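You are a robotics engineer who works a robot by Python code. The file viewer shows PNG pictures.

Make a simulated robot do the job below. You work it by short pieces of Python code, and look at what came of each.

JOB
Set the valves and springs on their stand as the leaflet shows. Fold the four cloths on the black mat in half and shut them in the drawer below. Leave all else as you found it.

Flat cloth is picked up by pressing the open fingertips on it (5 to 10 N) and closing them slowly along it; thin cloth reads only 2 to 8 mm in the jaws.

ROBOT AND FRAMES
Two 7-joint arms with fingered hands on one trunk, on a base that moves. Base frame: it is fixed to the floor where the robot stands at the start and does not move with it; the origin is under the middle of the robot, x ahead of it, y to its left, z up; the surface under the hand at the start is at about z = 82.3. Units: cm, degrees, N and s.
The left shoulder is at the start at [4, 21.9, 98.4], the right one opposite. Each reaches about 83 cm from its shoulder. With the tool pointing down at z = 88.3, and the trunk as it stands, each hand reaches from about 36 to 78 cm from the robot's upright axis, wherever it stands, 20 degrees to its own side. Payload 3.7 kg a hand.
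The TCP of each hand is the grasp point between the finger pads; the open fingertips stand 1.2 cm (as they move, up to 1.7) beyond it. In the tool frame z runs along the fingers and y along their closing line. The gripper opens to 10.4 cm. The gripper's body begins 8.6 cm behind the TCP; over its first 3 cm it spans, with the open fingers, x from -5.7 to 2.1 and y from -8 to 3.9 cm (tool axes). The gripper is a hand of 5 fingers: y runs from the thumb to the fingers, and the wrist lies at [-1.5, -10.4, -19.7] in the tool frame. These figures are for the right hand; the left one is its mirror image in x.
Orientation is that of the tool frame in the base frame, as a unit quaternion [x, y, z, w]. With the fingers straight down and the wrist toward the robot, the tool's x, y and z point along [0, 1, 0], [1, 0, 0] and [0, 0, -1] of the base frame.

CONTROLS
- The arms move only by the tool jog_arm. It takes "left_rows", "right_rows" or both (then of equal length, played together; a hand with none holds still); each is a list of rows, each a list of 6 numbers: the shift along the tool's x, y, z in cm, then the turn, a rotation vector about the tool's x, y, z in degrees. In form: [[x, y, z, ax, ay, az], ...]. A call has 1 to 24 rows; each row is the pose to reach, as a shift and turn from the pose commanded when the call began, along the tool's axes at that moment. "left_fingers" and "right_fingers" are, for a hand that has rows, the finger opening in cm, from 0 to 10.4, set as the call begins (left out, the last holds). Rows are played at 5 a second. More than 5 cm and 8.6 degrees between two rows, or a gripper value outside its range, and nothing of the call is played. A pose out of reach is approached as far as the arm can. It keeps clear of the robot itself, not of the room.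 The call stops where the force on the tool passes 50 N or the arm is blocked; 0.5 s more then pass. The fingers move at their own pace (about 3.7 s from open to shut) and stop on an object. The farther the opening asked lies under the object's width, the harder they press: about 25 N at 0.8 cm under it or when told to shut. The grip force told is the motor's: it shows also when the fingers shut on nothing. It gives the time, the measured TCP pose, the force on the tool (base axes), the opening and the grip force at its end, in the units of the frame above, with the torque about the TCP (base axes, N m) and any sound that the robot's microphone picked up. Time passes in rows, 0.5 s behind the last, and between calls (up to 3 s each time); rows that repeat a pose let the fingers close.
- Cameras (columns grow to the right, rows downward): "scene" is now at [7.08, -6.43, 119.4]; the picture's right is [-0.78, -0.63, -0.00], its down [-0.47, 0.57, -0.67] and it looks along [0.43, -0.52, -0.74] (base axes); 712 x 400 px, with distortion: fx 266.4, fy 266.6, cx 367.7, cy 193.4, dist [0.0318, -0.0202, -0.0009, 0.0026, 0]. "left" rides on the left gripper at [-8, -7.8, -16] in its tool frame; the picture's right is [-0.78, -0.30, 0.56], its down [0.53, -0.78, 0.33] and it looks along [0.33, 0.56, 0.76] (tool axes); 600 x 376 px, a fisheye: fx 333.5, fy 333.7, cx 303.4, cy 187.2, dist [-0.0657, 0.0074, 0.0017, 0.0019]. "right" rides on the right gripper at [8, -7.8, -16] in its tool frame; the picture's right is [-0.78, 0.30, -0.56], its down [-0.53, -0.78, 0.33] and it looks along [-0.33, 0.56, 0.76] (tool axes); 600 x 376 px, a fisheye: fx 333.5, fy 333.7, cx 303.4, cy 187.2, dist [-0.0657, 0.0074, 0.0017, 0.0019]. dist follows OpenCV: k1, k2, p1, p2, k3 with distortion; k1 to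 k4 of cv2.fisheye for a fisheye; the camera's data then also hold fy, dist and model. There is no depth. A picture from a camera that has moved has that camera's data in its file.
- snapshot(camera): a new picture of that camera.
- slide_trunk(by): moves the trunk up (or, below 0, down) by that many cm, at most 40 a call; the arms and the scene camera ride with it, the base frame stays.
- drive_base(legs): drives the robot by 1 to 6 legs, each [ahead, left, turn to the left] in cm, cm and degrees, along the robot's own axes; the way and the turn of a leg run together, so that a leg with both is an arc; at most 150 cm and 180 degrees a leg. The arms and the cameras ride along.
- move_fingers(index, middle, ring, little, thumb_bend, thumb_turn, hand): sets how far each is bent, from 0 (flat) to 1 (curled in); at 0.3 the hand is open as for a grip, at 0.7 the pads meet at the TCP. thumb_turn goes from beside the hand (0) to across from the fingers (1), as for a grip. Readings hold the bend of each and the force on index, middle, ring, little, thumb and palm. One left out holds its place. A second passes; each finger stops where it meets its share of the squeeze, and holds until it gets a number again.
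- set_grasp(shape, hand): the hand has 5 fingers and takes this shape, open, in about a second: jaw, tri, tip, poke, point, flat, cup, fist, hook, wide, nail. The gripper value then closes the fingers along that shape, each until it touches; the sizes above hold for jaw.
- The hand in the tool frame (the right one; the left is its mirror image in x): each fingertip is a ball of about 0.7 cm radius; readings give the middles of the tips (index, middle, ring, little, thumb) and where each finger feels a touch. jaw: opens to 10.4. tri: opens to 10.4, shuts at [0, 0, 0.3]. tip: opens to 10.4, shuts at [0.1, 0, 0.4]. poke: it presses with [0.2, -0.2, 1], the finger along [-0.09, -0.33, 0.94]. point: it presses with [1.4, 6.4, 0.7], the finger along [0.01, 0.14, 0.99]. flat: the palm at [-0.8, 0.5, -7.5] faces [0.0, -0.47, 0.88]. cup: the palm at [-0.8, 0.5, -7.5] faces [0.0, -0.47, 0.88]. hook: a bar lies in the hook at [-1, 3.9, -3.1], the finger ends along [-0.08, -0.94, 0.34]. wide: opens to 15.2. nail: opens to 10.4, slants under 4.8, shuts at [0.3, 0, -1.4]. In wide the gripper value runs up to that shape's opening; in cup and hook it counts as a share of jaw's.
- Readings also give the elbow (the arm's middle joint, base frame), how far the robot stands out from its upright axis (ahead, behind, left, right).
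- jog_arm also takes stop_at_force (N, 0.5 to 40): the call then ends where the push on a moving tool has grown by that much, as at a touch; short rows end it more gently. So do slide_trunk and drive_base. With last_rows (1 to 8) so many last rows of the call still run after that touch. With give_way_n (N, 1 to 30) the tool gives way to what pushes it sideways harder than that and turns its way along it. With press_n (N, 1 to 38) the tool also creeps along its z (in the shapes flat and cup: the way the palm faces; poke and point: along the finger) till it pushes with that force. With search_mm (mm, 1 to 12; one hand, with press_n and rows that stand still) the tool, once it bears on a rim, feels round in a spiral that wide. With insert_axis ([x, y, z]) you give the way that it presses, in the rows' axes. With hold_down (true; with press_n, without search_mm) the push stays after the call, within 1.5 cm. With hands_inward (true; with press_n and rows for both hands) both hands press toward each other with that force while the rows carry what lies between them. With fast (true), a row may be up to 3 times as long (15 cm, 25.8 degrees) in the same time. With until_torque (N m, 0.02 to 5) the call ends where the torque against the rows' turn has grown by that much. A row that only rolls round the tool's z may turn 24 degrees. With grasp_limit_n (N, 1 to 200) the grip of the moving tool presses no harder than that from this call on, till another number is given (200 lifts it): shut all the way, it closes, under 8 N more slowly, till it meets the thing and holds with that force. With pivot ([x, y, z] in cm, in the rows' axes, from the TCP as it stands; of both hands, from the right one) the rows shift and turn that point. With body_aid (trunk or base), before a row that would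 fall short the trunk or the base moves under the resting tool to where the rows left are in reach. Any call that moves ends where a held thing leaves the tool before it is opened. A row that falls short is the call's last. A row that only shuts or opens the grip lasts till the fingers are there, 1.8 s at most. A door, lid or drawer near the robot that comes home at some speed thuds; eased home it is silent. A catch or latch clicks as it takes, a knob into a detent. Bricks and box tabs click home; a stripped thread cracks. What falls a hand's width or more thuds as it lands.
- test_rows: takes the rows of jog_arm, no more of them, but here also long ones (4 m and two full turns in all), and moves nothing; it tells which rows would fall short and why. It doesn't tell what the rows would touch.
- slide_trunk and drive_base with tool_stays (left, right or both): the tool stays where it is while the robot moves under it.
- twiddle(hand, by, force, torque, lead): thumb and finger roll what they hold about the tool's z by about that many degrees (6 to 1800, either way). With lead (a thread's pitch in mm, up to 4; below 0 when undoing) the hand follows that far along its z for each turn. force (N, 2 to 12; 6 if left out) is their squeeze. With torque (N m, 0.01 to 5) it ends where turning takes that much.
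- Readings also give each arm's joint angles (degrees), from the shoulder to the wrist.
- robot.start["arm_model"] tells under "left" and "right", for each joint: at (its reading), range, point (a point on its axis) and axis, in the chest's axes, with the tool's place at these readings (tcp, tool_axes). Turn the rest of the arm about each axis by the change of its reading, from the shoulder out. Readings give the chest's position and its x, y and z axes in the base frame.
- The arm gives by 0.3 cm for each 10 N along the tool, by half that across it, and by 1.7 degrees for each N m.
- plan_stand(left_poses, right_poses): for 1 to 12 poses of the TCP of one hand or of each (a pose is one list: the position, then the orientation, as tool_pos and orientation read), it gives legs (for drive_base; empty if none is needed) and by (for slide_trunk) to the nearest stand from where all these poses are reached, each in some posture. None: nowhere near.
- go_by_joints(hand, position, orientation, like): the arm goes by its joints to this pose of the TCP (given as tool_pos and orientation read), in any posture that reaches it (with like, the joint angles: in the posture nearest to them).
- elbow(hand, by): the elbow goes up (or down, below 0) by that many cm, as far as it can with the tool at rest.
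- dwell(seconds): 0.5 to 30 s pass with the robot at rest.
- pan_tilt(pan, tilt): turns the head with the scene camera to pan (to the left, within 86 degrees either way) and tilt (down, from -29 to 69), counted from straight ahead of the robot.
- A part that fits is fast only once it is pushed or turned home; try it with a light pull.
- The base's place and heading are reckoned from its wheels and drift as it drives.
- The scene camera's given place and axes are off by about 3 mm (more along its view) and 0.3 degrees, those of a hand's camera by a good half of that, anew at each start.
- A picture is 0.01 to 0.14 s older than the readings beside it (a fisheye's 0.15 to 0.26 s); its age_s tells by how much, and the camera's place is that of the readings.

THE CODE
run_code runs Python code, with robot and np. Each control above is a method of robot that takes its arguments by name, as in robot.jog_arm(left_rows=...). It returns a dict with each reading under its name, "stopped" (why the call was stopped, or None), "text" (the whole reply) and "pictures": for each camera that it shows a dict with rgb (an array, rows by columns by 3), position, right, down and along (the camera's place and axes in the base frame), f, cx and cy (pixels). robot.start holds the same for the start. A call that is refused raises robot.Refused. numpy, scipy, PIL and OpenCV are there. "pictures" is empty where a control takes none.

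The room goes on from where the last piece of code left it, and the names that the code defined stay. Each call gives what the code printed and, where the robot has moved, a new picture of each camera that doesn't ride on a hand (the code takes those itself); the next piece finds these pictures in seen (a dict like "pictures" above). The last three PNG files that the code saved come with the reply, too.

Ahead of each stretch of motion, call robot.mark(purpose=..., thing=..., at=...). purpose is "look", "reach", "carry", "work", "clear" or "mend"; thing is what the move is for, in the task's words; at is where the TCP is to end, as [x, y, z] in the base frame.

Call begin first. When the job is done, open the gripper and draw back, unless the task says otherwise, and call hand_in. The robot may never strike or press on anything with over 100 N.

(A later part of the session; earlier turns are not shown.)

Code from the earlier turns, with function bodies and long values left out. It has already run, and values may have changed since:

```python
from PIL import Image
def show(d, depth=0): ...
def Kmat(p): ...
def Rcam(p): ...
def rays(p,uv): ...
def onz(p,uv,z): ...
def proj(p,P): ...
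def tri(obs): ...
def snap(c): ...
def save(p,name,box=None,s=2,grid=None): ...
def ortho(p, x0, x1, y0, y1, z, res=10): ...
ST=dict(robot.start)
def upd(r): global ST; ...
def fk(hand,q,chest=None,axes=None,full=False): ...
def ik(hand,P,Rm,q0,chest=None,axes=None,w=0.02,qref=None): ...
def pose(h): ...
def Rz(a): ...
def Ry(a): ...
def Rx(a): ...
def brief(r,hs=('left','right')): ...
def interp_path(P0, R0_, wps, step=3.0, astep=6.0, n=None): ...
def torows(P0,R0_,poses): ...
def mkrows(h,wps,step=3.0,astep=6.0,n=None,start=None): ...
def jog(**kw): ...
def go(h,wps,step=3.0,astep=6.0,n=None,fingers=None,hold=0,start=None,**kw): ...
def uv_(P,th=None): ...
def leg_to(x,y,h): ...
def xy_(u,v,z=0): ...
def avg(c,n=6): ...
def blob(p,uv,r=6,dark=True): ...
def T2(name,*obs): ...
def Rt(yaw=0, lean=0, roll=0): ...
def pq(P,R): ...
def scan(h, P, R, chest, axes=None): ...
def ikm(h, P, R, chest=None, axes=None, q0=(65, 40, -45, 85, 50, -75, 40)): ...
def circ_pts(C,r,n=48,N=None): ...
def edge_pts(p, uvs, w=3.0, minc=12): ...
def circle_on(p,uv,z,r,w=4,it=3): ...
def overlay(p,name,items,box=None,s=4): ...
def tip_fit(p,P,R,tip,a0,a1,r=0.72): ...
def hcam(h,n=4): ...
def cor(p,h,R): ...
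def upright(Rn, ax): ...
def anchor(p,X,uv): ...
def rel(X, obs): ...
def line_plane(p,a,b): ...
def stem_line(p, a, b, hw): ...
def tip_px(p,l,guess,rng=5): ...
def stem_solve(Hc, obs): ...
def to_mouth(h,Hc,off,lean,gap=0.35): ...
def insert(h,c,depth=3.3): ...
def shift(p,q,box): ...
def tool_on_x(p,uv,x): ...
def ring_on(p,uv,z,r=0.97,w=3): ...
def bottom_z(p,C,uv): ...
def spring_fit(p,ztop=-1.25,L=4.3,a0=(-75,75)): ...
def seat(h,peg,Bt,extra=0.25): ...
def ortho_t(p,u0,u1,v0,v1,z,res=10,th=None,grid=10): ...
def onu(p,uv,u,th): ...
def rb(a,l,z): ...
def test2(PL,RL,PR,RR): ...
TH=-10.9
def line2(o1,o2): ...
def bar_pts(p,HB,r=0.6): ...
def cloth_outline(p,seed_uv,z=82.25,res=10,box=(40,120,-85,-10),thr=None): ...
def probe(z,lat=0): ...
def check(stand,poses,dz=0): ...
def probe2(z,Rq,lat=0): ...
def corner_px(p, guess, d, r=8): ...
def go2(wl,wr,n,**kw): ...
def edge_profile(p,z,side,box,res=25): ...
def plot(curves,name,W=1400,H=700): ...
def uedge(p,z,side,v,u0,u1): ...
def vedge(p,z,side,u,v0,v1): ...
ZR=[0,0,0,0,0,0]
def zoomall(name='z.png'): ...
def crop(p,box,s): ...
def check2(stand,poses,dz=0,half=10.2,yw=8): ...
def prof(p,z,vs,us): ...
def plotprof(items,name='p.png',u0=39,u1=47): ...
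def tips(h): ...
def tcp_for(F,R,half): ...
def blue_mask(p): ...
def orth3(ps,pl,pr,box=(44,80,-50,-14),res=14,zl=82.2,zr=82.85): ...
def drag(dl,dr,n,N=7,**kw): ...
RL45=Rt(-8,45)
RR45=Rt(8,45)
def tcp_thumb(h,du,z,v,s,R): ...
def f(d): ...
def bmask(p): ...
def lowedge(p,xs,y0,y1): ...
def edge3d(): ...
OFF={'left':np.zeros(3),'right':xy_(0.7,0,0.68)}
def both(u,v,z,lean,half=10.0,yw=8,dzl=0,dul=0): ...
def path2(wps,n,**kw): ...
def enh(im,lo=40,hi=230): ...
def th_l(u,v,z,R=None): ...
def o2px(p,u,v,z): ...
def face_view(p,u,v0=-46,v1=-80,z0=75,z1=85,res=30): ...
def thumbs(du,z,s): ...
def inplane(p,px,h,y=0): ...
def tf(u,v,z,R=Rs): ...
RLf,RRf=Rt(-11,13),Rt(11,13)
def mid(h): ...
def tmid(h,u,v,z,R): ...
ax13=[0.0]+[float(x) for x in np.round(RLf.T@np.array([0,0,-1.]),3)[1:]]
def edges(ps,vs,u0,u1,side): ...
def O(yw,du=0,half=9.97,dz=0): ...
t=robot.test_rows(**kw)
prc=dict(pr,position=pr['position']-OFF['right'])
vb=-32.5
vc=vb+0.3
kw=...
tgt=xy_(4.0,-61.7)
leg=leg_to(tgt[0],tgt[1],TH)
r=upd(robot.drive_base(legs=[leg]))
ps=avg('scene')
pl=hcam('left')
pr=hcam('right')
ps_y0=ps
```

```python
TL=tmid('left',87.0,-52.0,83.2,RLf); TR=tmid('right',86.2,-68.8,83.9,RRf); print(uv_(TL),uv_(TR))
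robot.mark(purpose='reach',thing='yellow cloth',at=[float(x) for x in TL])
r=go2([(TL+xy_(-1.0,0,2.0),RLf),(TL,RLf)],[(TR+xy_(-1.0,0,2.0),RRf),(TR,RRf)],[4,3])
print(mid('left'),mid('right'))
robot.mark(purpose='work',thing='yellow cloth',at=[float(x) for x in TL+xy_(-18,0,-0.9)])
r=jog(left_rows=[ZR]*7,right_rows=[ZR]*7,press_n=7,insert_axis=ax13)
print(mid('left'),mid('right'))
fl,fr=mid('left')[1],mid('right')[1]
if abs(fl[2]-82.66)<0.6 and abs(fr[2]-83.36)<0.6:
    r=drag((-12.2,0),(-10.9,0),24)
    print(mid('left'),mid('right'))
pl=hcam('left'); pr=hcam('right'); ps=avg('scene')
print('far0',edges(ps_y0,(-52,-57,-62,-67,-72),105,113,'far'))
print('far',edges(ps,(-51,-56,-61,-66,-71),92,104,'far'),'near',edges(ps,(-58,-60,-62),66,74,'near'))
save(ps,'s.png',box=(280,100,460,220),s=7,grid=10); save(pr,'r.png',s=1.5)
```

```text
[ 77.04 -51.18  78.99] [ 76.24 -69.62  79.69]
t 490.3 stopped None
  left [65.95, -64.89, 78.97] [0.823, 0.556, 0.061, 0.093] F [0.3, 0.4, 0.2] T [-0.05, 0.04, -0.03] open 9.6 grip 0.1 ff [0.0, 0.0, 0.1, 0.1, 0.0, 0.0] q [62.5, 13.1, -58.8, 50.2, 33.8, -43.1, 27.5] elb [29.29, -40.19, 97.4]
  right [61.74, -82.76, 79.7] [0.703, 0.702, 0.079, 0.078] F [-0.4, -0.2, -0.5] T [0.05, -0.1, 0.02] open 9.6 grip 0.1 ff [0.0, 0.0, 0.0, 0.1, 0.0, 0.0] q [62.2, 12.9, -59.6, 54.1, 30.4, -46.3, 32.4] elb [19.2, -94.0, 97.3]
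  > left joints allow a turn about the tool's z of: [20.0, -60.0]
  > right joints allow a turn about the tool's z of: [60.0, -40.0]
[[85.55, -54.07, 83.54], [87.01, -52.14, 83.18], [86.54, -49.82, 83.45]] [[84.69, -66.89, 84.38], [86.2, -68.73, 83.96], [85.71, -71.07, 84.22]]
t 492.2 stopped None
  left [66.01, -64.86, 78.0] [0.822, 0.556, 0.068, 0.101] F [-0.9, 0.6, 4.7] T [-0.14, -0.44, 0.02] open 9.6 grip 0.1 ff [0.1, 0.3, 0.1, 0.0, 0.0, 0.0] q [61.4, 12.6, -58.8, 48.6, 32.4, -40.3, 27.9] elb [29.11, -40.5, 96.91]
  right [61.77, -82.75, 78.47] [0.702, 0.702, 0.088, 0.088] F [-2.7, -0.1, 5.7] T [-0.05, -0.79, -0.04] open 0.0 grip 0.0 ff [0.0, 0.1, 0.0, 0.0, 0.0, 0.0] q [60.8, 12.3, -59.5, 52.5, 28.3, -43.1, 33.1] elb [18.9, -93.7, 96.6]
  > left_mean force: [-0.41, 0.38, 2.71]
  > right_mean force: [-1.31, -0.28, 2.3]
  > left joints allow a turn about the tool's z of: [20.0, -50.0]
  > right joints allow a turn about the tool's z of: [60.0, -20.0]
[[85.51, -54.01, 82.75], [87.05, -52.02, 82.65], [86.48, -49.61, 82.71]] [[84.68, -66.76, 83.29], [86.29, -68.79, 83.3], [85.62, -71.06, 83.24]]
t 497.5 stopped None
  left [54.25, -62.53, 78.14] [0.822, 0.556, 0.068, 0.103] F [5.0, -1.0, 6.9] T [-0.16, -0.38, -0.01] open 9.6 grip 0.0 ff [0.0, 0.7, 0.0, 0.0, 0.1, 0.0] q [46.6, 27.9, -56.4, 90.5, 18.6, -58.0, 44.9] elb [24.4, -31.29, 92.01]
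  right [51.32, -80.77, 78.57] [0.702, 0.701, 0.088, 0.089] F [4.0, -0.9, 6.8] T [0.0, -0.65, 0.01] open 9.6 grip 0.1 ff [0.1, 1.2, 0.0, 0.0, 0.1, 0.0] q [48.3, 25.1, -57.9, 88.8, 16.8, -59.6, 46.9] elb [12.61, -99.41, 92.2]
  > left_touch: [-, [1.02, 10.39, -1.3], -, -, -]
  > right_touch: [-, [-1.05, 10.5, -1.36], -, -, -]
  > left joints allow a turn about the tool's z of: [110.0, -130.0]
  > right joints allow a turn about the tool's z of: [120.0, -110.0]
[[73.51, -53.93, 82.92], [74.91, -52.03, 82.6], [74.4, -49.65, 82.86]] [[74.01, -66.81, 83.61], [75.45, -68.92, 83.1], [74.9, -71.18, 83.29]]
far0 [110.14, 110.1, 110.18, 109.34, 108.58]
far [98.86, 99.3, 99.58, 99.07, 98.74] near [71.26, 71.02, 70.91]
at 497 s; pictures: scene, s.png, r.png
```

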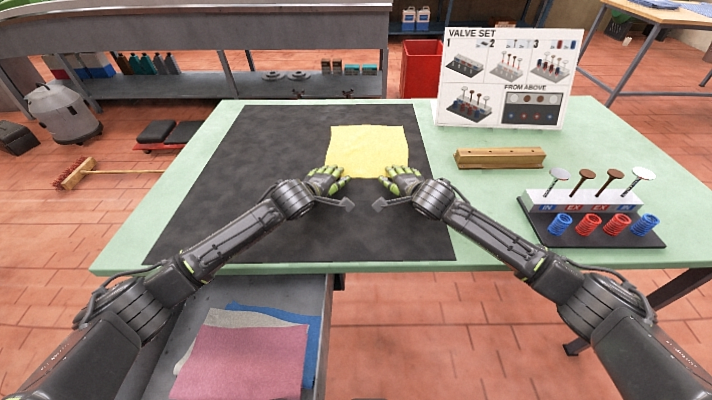

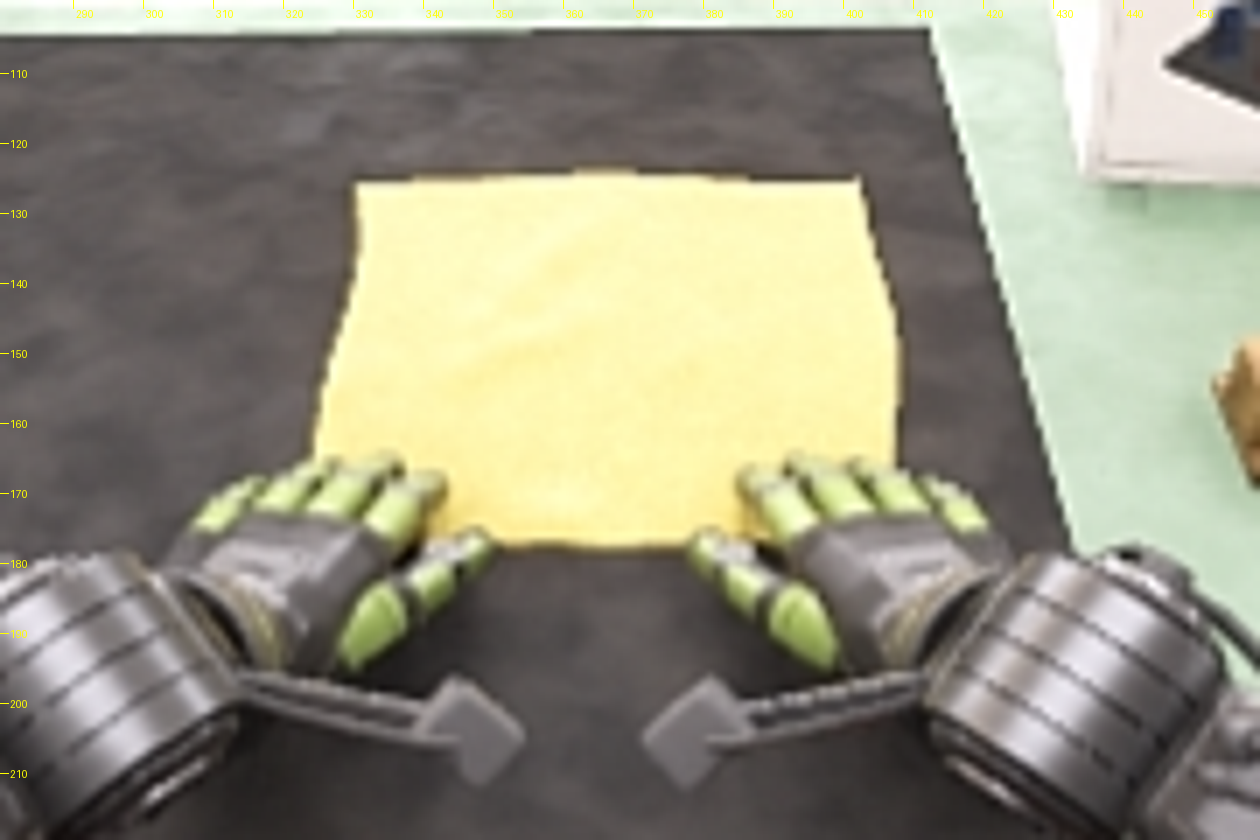

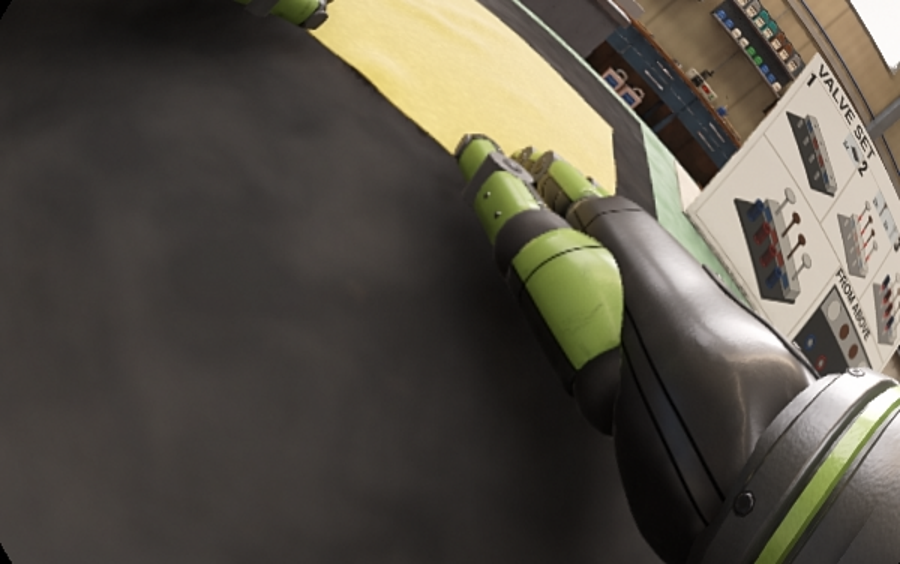

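```python
tgt=xy_(-18.8,-61.7)
leg=leg_to(tgt[0],tgt[1],TH); print(leg)
robot.mark(purpose='work',thing='yellow cloth',at=[float(x) for x in xy_(42,-51.2,78.2)])
r=upd(robot.drive_base(legs=[leg],stop_at_force=20)); brief(r)
print(uv_(np.r_[ST['robot x, y, heading'][:2],0]),ST['robot x, y, heading'])
print(mid('left'),mid('right'))
pl=hcam('left'); pr=hcam('right'); ps=avg('scene')
print('far',edges(ps,(-51,-56,-61,-66,-71),70,84,'far'),'near',edges(ps,(-58,-60,-62),46,52,'near'),'mat',[round(float(uedge(ps,81.85,'far',v,43.3,46.5)),2) for v in(-20,-30,-59,-61)])
print('scene face low',[round(float(uedge(ps,78.7,'far',v,41.5,45.5)),2) for v in(-59,-61,-63)])
save(ps,'s.png',box=(280,110,460,230),s=7,grid=10); orth3(ps,pl,pr,box=(38,56,-80,-42),res=20)
```

```text
[-23.01, 0.08, -0.2]
t 502.5 stopped None
  left [31.77, -58.32, 78.1] [0.822, 0.556, 0.067, 0.103] F [4.7, -0.5, 6.6] T [-0.17, -0.37, 0.02] open 9.6 grip 0.0 ff [0.0, 0.6, 0.1, 0.1, 0.1, 0.0] q [46.6, 27.9, -56.4, 90.4, 18.6, -58.0, 44.9] elb [2.0, -27.1, 92.01]
  right [28.82, -76.64, 78.6] [0.703, 0.7, 0.088, 0.09] F [4.8, -0.9, 6.8] T [0.01, -0.6, 0.01] open 0.0 grip 0.0 ff [0.1, 1.1, 0.0, 0.0, 0.1, 0.1] q [48.3, 25.1, -57.9, 88.8, 16.9, -59.5, 46.9] elb [-10.0, -95.19, 92.2]
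  > left_touch: [-, [1.12, 10.43, -1.36], -, -, -]
  > right_touch: [-, [-1.09, 10.53, -1.44], -, -, -]
[-18.68 -61.42   0.  ] [-29.96, -56.78, -10.8]
[[50.64, -54.04, 82.87], [52.19, -52.06, 82.74], [51.54, -49.77, 82.81]] [[51.09, -67.03, 83.39], [52.62, -69.06, 83.09], [52.09, -71.36, 83.43]]
far [76.13, 76.42, 76.82, 76.54, 75.78] near [48.33, 48.03, 48.03] mat [44.0, 44.36, 44.77, 45.11]
scene face low [44.28, 44.32, 44.33]
at 503 s; pictures: scene, s.png, o.png
```

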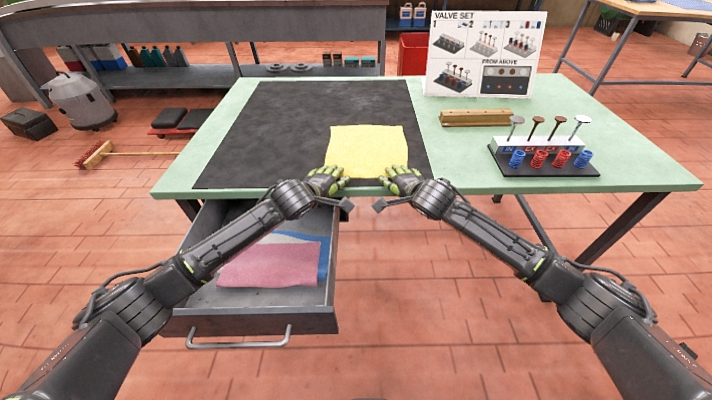

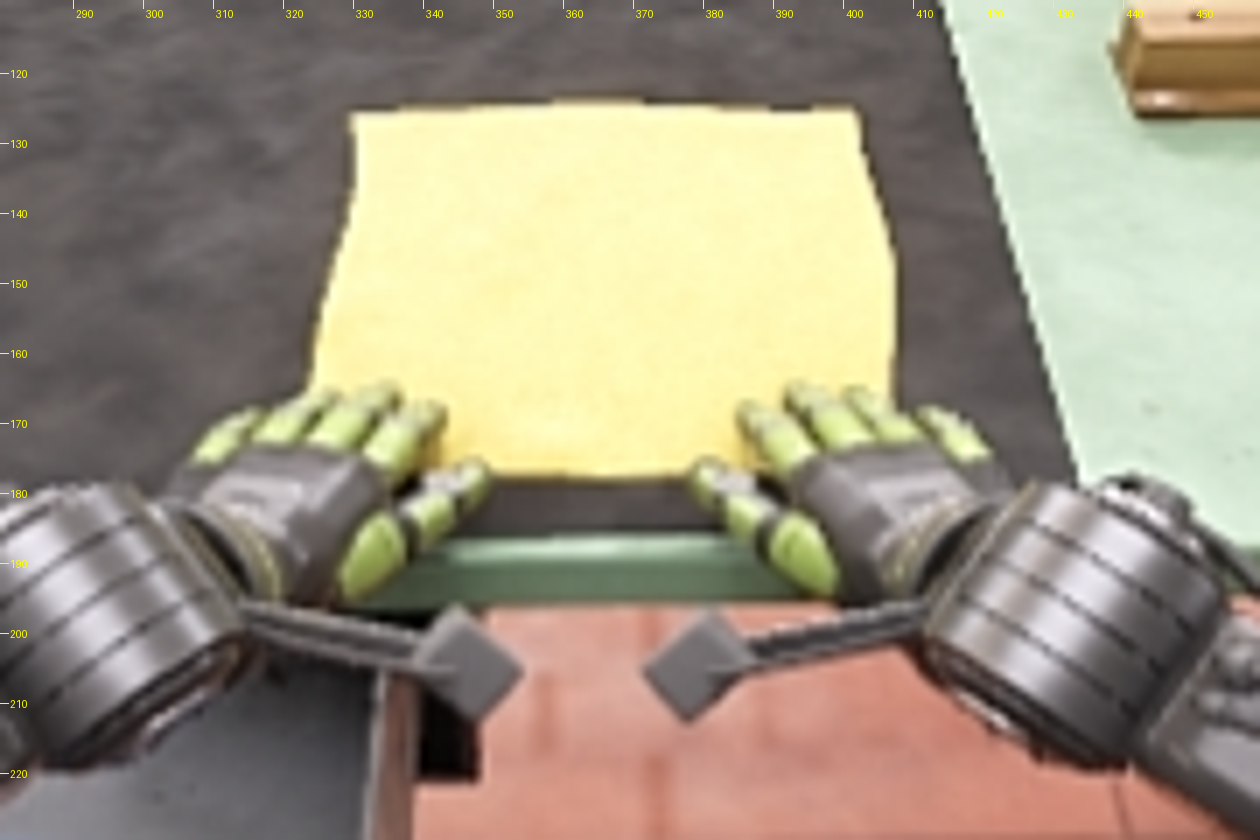

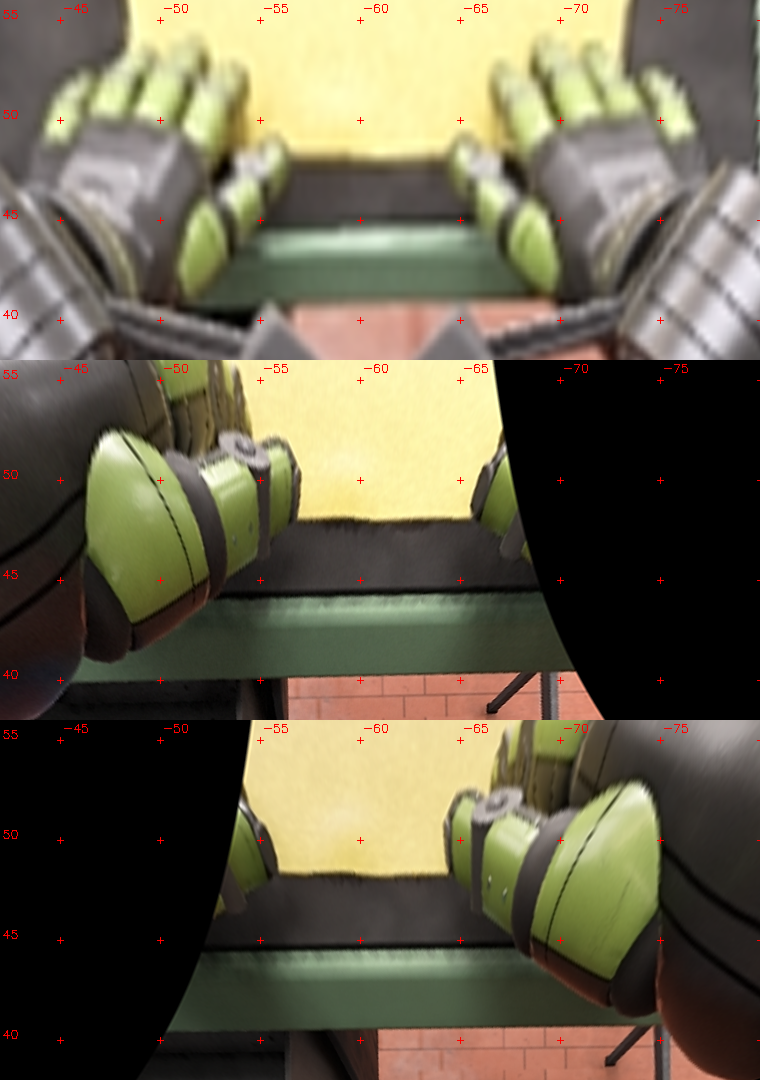

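```python
fL=[float(uedge(pl,78.7,'far',v,42,45.5)) for v in(-58,-61,-64)]; fR=[float(uedge(pr,79.38,'far',v,42.7,46.2)) for v in(-62,-65,-68)]
print(fL,fR)
FL=np.polyval(np.polyfit([-58,-61,-64],fL,1),-56.5)-0.36; FR=np.mean(fR)
print(FL,FR)
if 43.2<FL<44.4 and 43.9<FR<45:
    FACE={'left':float(FL),'right':float(FR)}
    dl=mid('left')[1][0]-(FL+1.4); dr=mid('right')[1][0]-(FR+1.8); print(dl,dr)
    robot.mark(purpose='work',thing='yellow cloth',at=[float(x) for x in pose('left')[0]+xy_(-dl,0,0)])
    r=drag((-dl-0.15,0),(-dr-0.15,0),16)
    print(mid('left'),mid('right'))
    pl=hcam('left'); pr=hcam('right'); ps=avg('scene'); prc=dict(pr,position=pr['position']-OFF['right'])
    print('far',edges(ps,(-51,-56,-61,-66,-71),64,78,'far'))
    Image.fromarray(np.vstack([face_view(p,42.0,v0=-43,v1=-78) for p in(ps,pl,prc)])).save('o.png')
```

```text
[44.04638404393733, 44.115518894644445, 44.18311618202353] [44.46590453104089, 44.5057589268862, 44.55393033244549]
43.65245726997045 44.50853126345752
7.137542730029551 6.31146873654248
t 506.2 stopped None
  left [25.01, -57.04, 77.88] [0.821, 0.556, 0.074, 0.112] F [4.5, -0.8, 6.6] T [-0.14, -0.37, 0.01] open 9.6 grip 0.1 ff [0.0, 0.2, 0.0, 0.1, 0.0, 0.0] q [38.0, 33.5, -55.6, 107.2, 11.2, -64.2, 51.2] elb [-1.3, -23.7, 90.12]
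  right [22.84, -75.45, 78.17] [0.702, 0.698, 0.096, 0.099] F [4.0, -0.7, 7.1] T [-0.04, -0.65, -0.03] open 0.0 grip 0.0 ff [0.0, 1.0, 0.0, 0.1, 0.0, 0.0] q [40.7, 29.8, -57.5, 103.8, 9.8, -65.3, 52.4] elb [-13.7, -96.89, 90.2]
  > right_touch: [-, [-1.01, 10.42, -1.5], -, -, -]
  > left joints allow a turn about the tool's z of: [210.0, -100.0]
  > right joints allow a turn about the tool's z of: [100.0, -210.0]
[[43.65, -54.04, 82.85], [45.17, -52.01, 82.76], [44.64, -49.71, 82.79]] [[44.96, -66.98, 83.2], [46.41, -68.93, 83.14], [45.92, -71.32, 83.24]]
far [68.74, 69.53, 69.95, 69.74, 69.78]
at 506 s; pictures: scene, o.png
```

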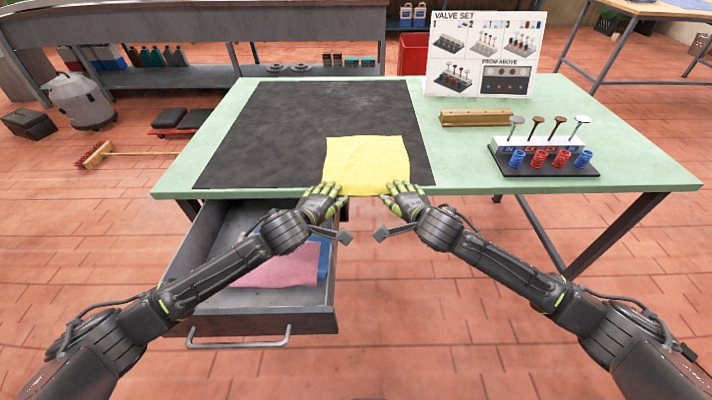

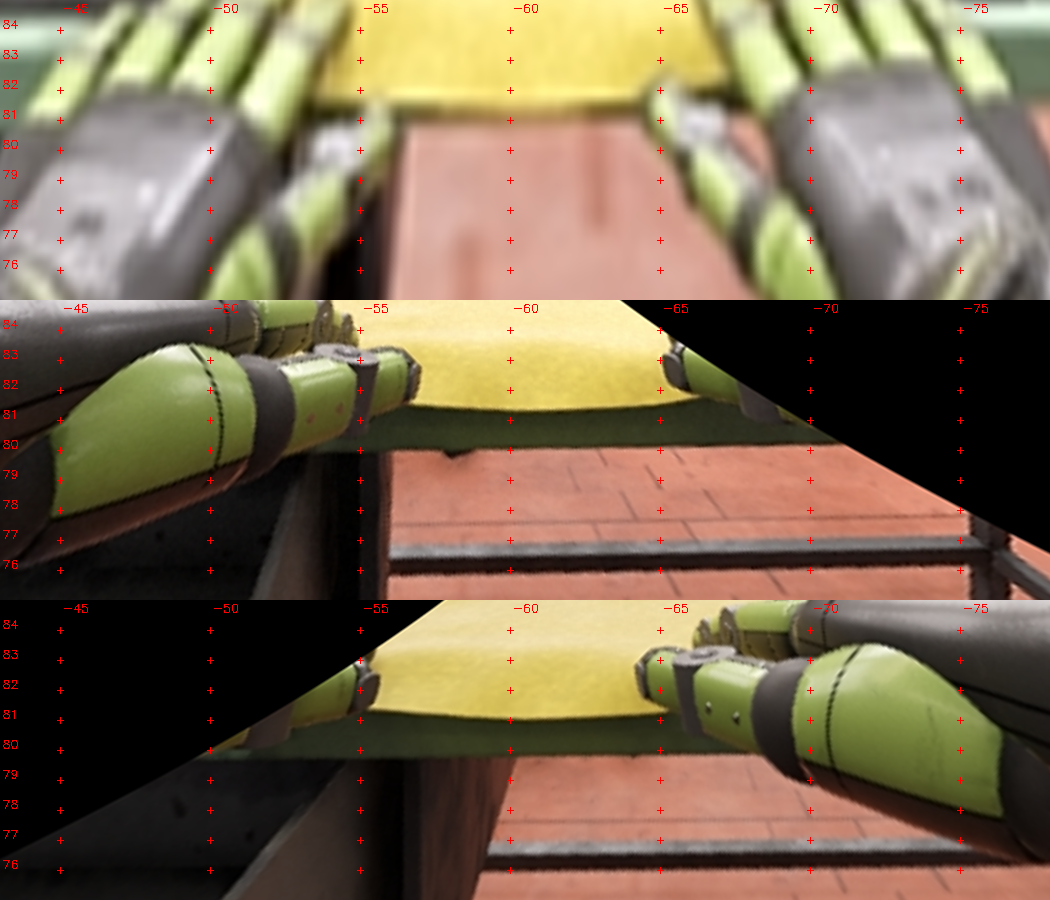

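```python
r=drag((-0.3,0),(-0.8,0),3); print(mid('left'),mid('right'))
vc=-60.4
Pl,Rl=pose('left'); Pr,Rr=pose('right')
TL=xy_(39.0,vc+9.6,84.4); TR=xy_(39.0,vc-9.6,84.4)+OFF['right']
robot.mark(purpose='reach',thing='yellow cloth',at=[float(x) for x in TL])
r=go2([(Pl+[0,0,2.6],Rl),(TL,Rt(-8,44))],[(Pr+[0,0,2.6],Rr),(TR,Rt(8,44))],[2,6])
r=upd(robot.set_grasp(shape='tri',hand='left')); r=upd(robot.set_grasp(shape='tri',hand='right'))
_=avg('scene')
```

```text
t 510.6 stopped None
  left [24.58, -56.98, 78.06] [0.821, 0.555, 0.075, 0.113] F [1.9, -0.4, 8.1] T [-0.13, -0.57, 0.05] open 9.6 grip 0.1 ff [0.0, 0.4, 0.0, 0.0, 0.1, 0.0] q [37.6, 33.7, -55.6, 108.1, 10.8, -64.6, 51.5] elb [-1.5, -23.5, 90.11]
  right [21.89, -75.27, 78.42] [0.701, 0.699, 0.098, 0.102] F [1.5, -0.5, 7.7] T [-0.04, -0.85, -0.01] open 0.0 grip 0.2 ff [0.0, 1.2, 0.0, 0.1, 0.0, 0.1] q [39.7, 30.4, -57.5, 105.9, 8.7, -66.2, 53.0] elb [-14.21, -97.09, 90.0]
  > left_touch: [-, [1.14, 10.41, -1.22], -, -, -]
  > right_touch: [-, [-0.95, 10.65, -1.22], -, -, -]
  > left joints allow a turn about the tool's z of: [210.0, -100.0]
  > right joints allow a turn about the tool's z of: [100.0, -210.0]
[[43.2, -54.08, 83.05], [44.4, -52.17, 82.7], [44.19, -49.75, 83.0]] [[43.95, -66.96, 83.5], [45.2, -69.01, 83.03], [44.82, -71.36, 83.43]]
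t 512.7 stopped None
  left [28.58, -57.23, 83.59] [0.759, 0.541, 0.211, 0.293] F [-0.1, 0.1, 0.2] T [-0.01, 0.04, 0.02] open 9.6 grip 0.1 ff [0.0, 0.0, 0.1, 0.0, 0.1, 0.0] q [27.9, 32.1, -49.7, 108.8, -23.5, -49.4, 65.4] elb [-5.0, -23.6, 87.21]
  right [25.75, -76.25, 84.25] [0.677, 0.642, 0.247, 0.261] F [-0.9, -0.5, -1.1] T [0.04, -0.2, 0.05] open 0.0 grip 0.0 ff [0.0, 0.1, 0.1, 0.1, 0.0, 0.0] q [32.6, 29.7, -54.0, 106.9, -23.2, -53.1, 67.1] elb [-16.71, -96.3, 87.8]
  > left joints allow a turn about the tool's z of: [100.0, -80.0]
  > right joints allow a turn about the tool's z of: [80.0, -100.0]
at 515 s; pictures: scene
```

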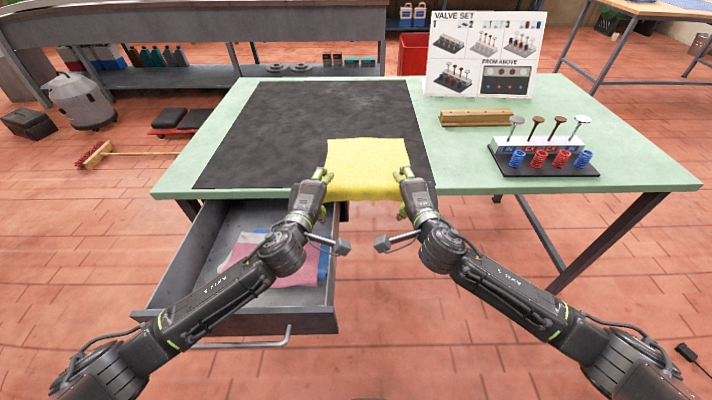

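```python
pl=hcam('left'); pr=hcam('right'); ps=avg('scene'); prc=dict(pr,position=pr['position']-OFF['right'])
save(pl,'l.png',s=2,grid=20); save(pr,'r.png',s=2,grid=20)
Image.fromarray(np.vstack([face_view(p,42.2,v0=-43,v1=-78) for p in(ps,pl,prc)])).save('o.png')
for nm,p,dz in(('L',pl,0),('R',pr,0.68)):
    print(nm,'face low',[round(float(uedge(p,78.7+dz,'far',v,42.5+dz,45.3+dz)),2) for v in(-58,-61,-64,-67)],uv_(p['position']))
print('far',edges(ps,(-51,-56,-61,-66,-71),64,78,'far'))
```

```text
L face low [42.76, 42.67, 42.62, 42.97] [ 21.39 -56.61  90.25]
R face low [45.23, 44.39, 44.73, 45.0] [ 22.33 -64.21  90.99]
far [67.97, 68.33, 68.93, 68.22, 68.03]
at 515 s; pictures: l.png, r.png, o.png
```

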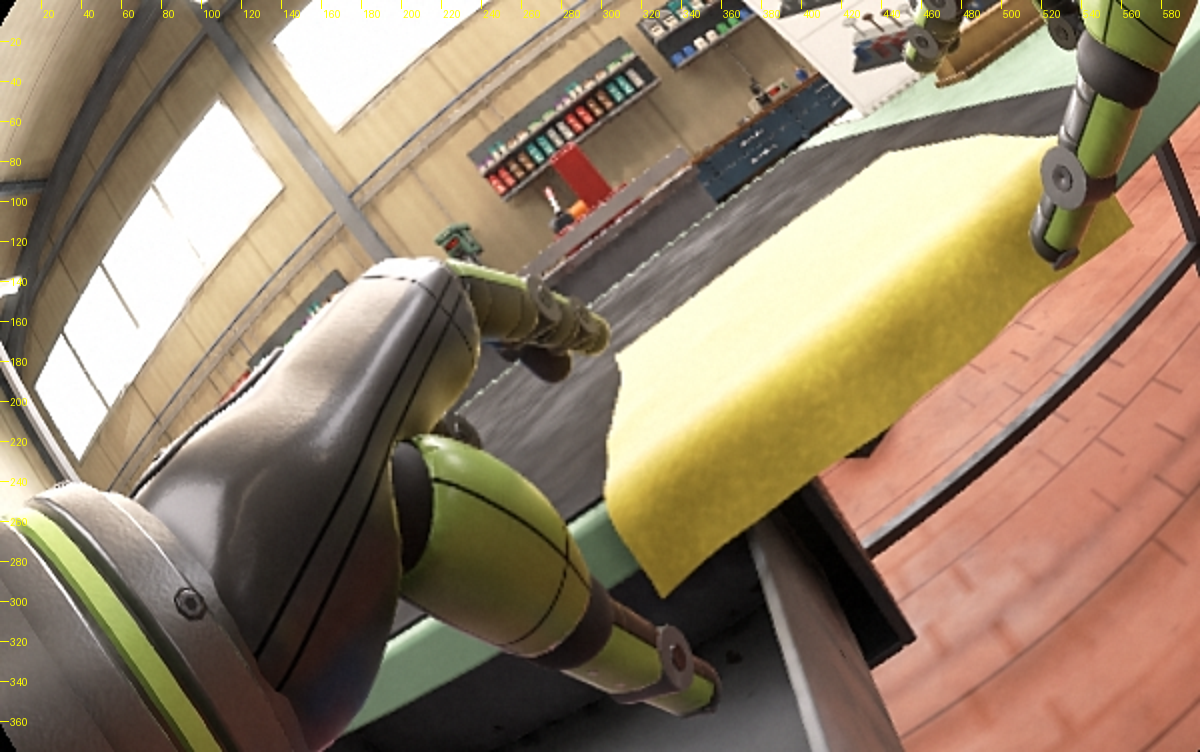

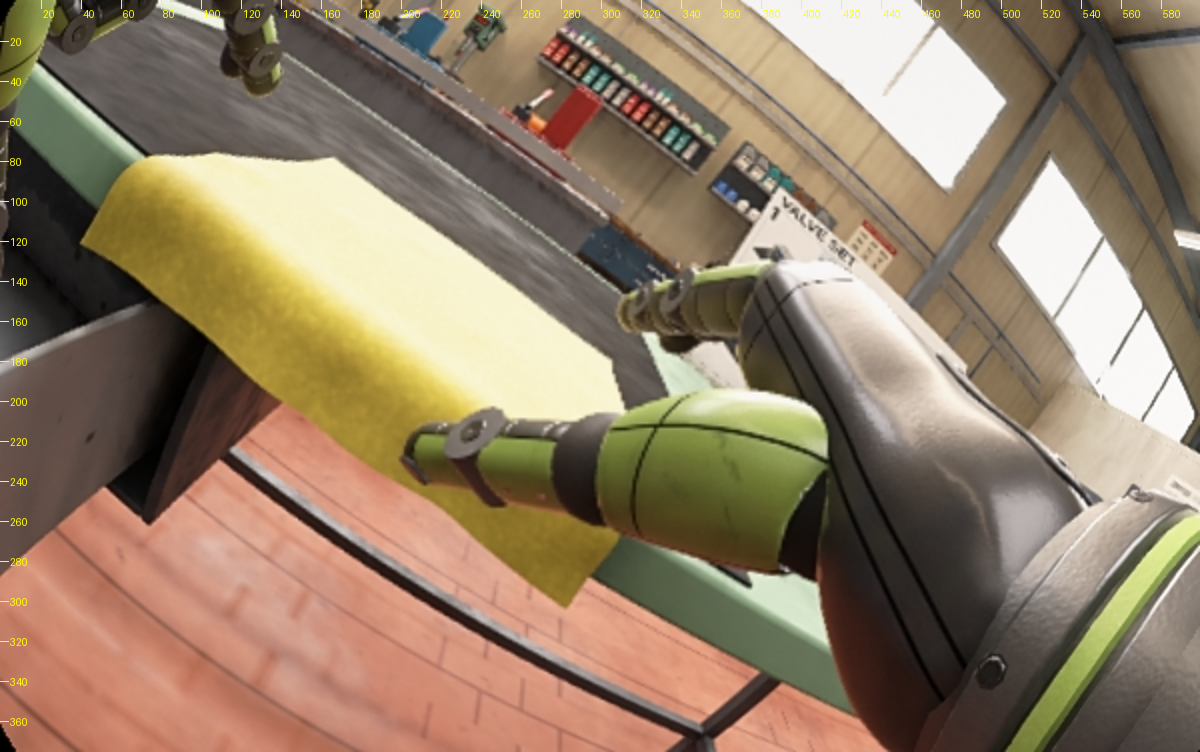

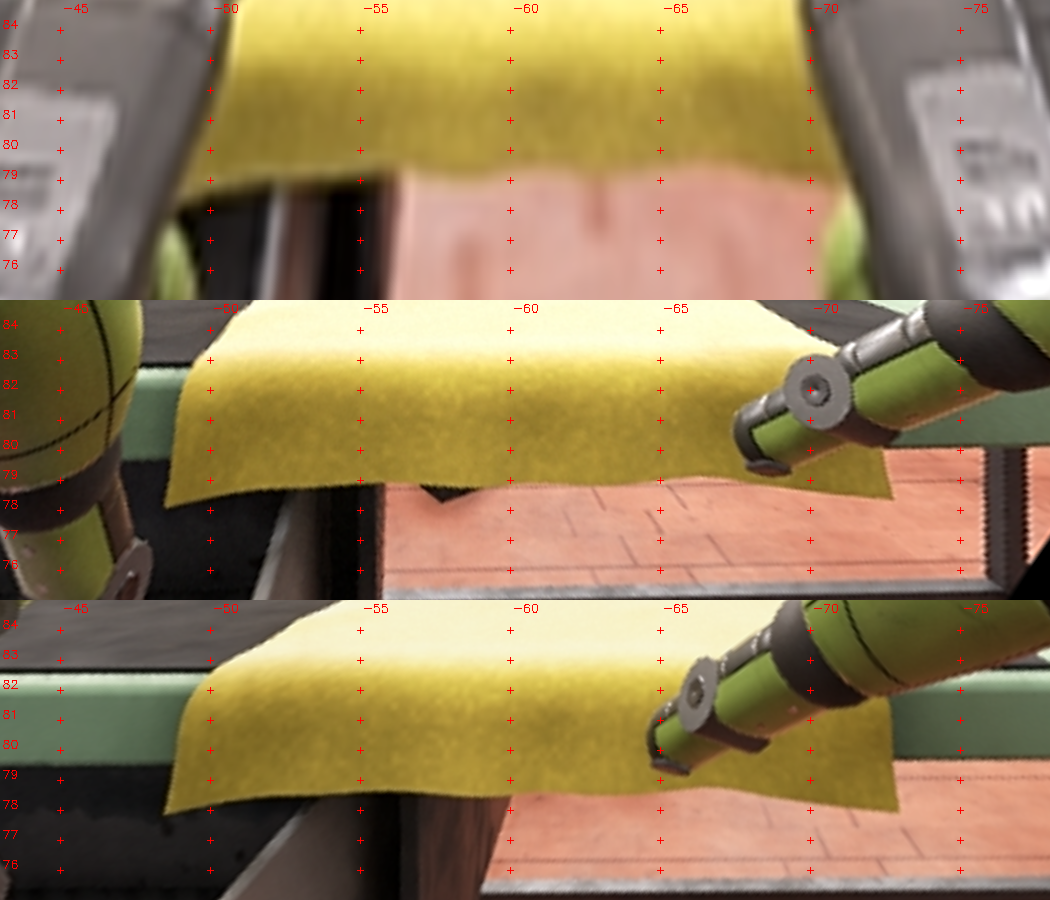

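```python
X,e=tri([(pl,(331.5,299)),(prc,(39.5,121))]); print('nl',uv_(X),e)
X,e=tri([(pl,(566,113)),(prc,(282.5,303.5))]); print('nr',uv_(X),e)
a=ortho_t(ps,24,46,-60,-44,76.8,res=25,grid=2); c=ortho_t(pl,24,46,-60,-44,76.8,res=25,grid=2); b=ortho_t(prc,24,46,-60,-44,76.8,res=25,grid=2)
Image.fromarray(np.hstack([a,c,b])).save('o.png')
for nm,p,dz,vs in(('L',pl,0,(-43,-45,-75,-77)),('R',pr,0.68,(-44,-46,-75,-77))):
    print(nm,'face low',[round(float(uedge(p,78.7+dz,'near' if v>-50 else 'far',v,42.5+dz,45.3+dz)),2) for v in vs])
```

```text
nl [ 42.18 -48.5   77.98] [array([0.6, 0.8]), array([ 0.5, -0.8])]
nr [ 42.48 -72.99  78.  ] [array([1.3, 1.6]), array([ 1. , -1.9])]
L face low [44.87, 43.13, 44.93, 45.0]
R face low [44.41, 44.45, 44.76, 44.77]
at 515 s; pictures: o.png
```

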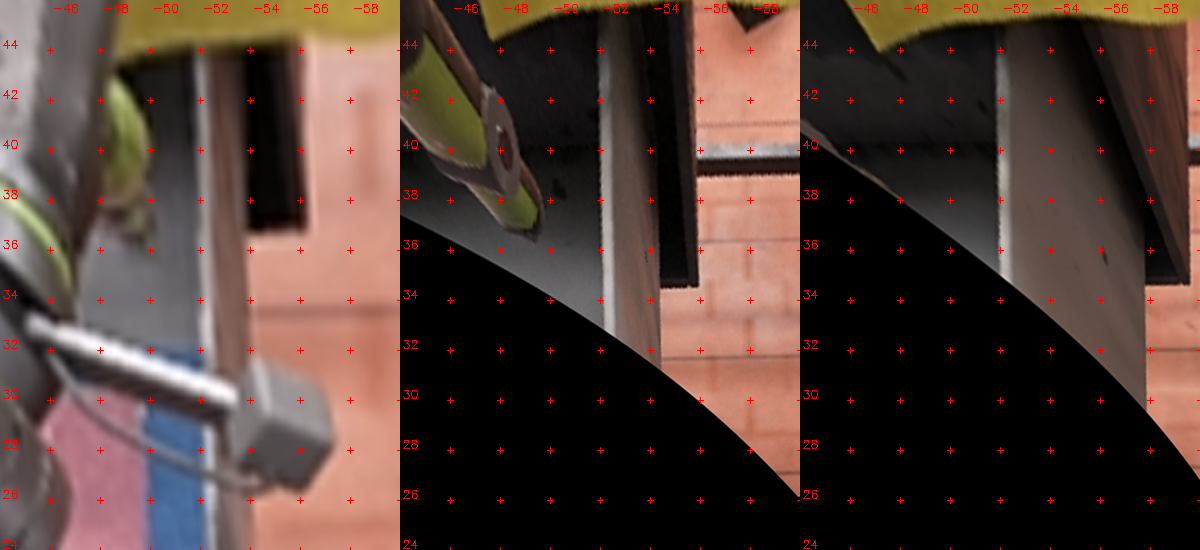

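```python
vL,vR=-50.6,-70.7
a=thumbs(-4.3,77.0,10.4); b=thumbs(-0.55,76.8,10.4)
robot.mark(purpose='reach',thing='yellow cloth',at=[float(x) for x in b[0]])
r=go2([(a[0]+[0,0,0.5],RL45)],[(a[1]+[0,0,0.5],RR45)],[5],left_fingers=9.0,right_fingers=9.0)
print(tips('left'),tips('right'))
r=go2([(thumbs(-2.5,76.8,10.4)[0],RL45),(b[0],RL45)],[(thumbs(-2.5,76.8,10.4)[1],RR45),(b[1],RR45)],[3,4],stop_at_force=6)
print(tips('left'),tips('right'))
pl=hcam('left'); pr=hcam('right')
save(pl,'l.png',s=2,grid=20); save(pr,'r.png',s=2,grid=20)
```

```text
t 516.0 stopped None
  left [32.39, -58.34, 81.4] [0.751, 0.538, 0.22, 0.313] F [0.2, 0.2, -0.1] T [-0.02, 0.01, 0.0] open 8.82 grip 0.1 ff [0.1, 0.0, 0.0, 0.0, 0.1, 0.0] q [29.1, 27.4, -48.9, 96.8, -30.7, -40.6, 71.0] elb [-4.4, -26.0, 86.4]
  right [29.68, -77.19, 82.1] [0.669, 0.636, 0.265, 0.277] F [-1.1, -0.6, -1.1] T [0.04, -0.22, 0.06] open 9.15 grip 0.0 ff [0.0, 0.1, 0.1, 0.0, 0.1, 0.1] q [32.8, 25.8, -52.3, 95.1, -30.6, -43.1, 72.3] elb [-15.8, -94.61, 87.1]
  > left joints allow a turn about the tool's z of: [320.0, -80.0]
  > right joints allow a turn about the tool's z of: [80.0, -320.0]
(array([ 46.78, -51.7 ,  84.85]), array([ 39.37, -50.62,  77.48])) (array([ 47.46, -69.64,  85.22]), array([ 40.72, -70.62,  78.34]))
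t 518.1 stopped None
  left [36.1, -58.94, 80.74] [0.752, 0.536, 0.225, 0.311] F [0.2, 0.2, 0.2] T [-0.02, 0.04, -0.02] open 8.82 grip 0.0 ff [0.1, 0.0, 0.0, 0.1, 0.1, 0.0] q [32.9, 23.9, -48.2, 87.2, -31.4, -35.3, 71.5] elb [-2.81, -28.1, 86.81]
  right [33.22, -77.9, 81.39] [0.67, 0.636, 0.265, 0.277] F [-1.3, -0.5, -1.0] T [0.04, -0.2, 0.05] open 8.97 grip 0.1 ff [0.0, 0.0, 0.1, 0.0, 0.1, 0.0] q [36.9, 22.9, -52.6, 85.5, -31.1, -38.1, 74.5] elb [-13.5, -93.5, 87.81]
  > left joints allow a turn about the tool's z of: [320.0, -90.0]
  > right joints allow a turn about the tool's z of: [90.0, -320.0]
(array([ 50.52, -51.62,  84.2 ]), array([ 43.14, -50.46,  76.81])) (array([ 51.32, -69.68,  84.79]), array([ 43.89, -70.69,  77.49]))
at 518 s; pictures: scene, l.png, r.png
```

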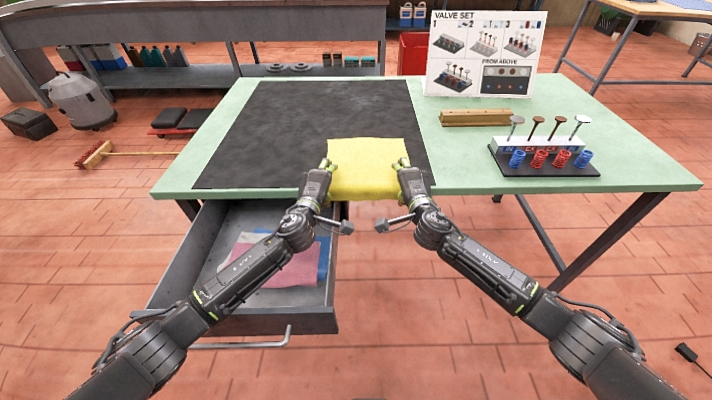

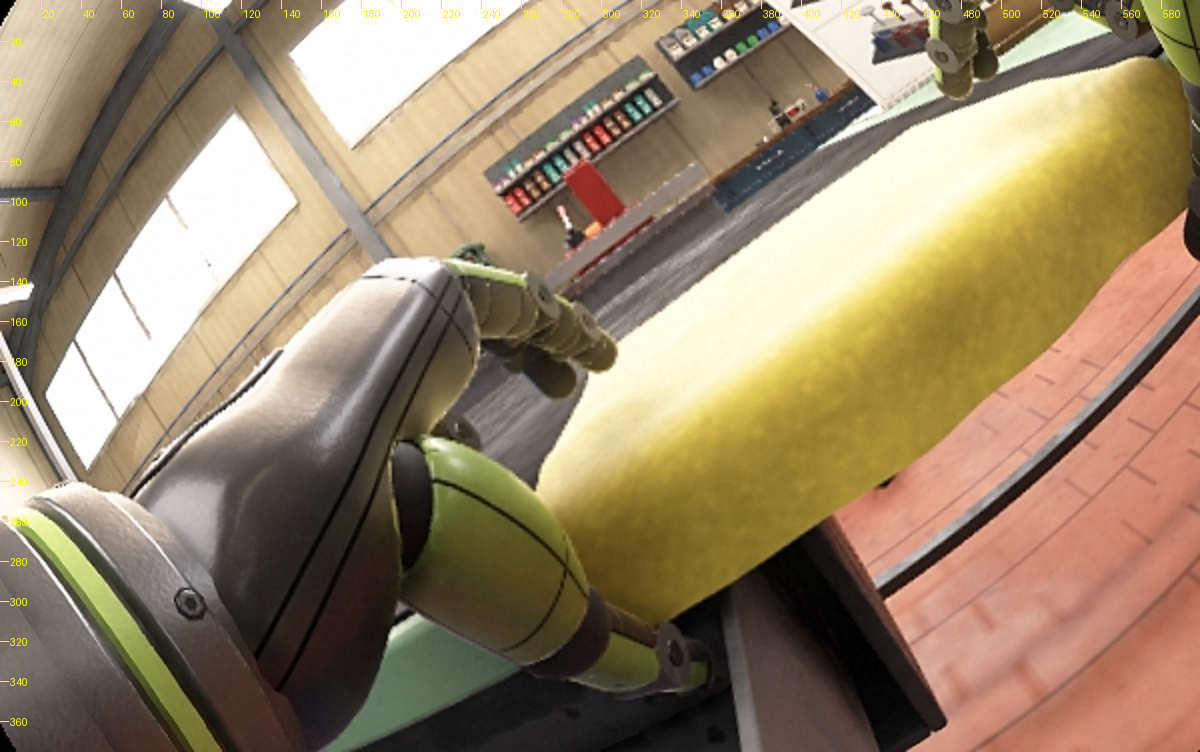

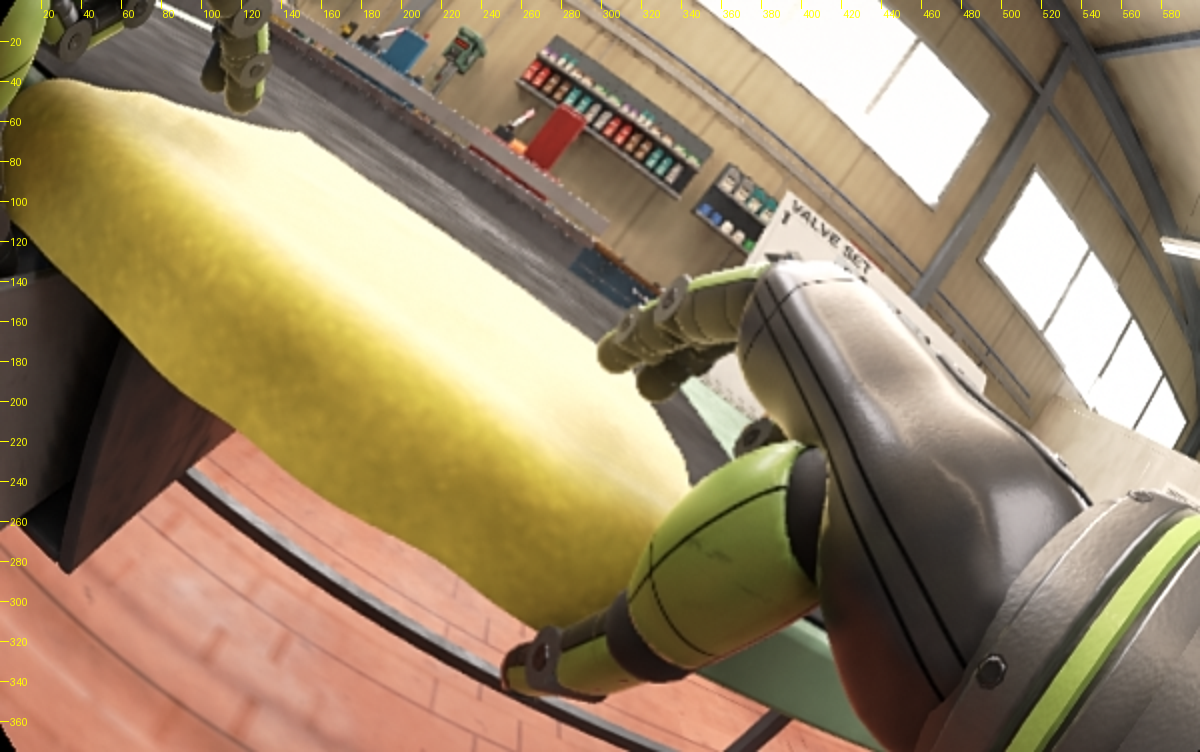

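```python
W=[thumbs(-0.85,77.7,10.4),thumbs(-1.35,78.6,10.4),thumbs(-1.85,79.4,10.4)]
robot.mark(purpose='reach',thing='yellow cloth',at=[float(x) for x in thumbs(-2.35,81.7,4.45)[0]])
r=go2([(w[0],RL45) for w in W],[(w[1],RR45) for w in W],[2,2,2])
print(tips('left'),tips('right'))
pl=hcam('left',2); pr=hcam('right',2)
save(pl,'l.png',s=2,grid=20); save(pr,'r.png',s=2,grid=20)
```

```text
t 519.7 stopped None
  left [34.75, -58.68, 83.24] [0.75, 0.537, 0.223, 0.314] F [0.4, 0.2, 0.2] T [0.0, 0.05, -0.05] open 8.82 grip 0.1 ff [0.0, 0.0, 0.0, 0.1, 0.0, 0.0] q [33.8, 26.8, -49.6, 93.9, -26.9, -40.3, 69.4] elb [-2.41, -26.69, 87.6]
  right [31.97, -77.71, 84.04] [0.669, 0.637, 0.262, 0.279] F [-0.9, -0.4, -1.2] T [0.04, -0.2, 0.03] open 8.97 grip 0.1 ff [0.0, 0.1, 0.0, 0.0, 0.0, 0.0] q [37.8, 25.3, -53.1, 92.1, -25.9, -42.9, 70.1] elb [-13.7, -94.7, 88.49]
  > left joints allow a turn about the tool's z of: [320.0, -90.0]
  > right joints allow a turn about the tool's z of: [90.0, -330.0]
(array([ 49.14, -51.59,  86.71]), array([ 41.78, -50.5 ,  79.3 ])) (array([ 50.06, -69.7 ,  87.44]), array([ 42.62, -70.77,  80.14]))
at 520 s; pictures: scene, l.png, r.png
```

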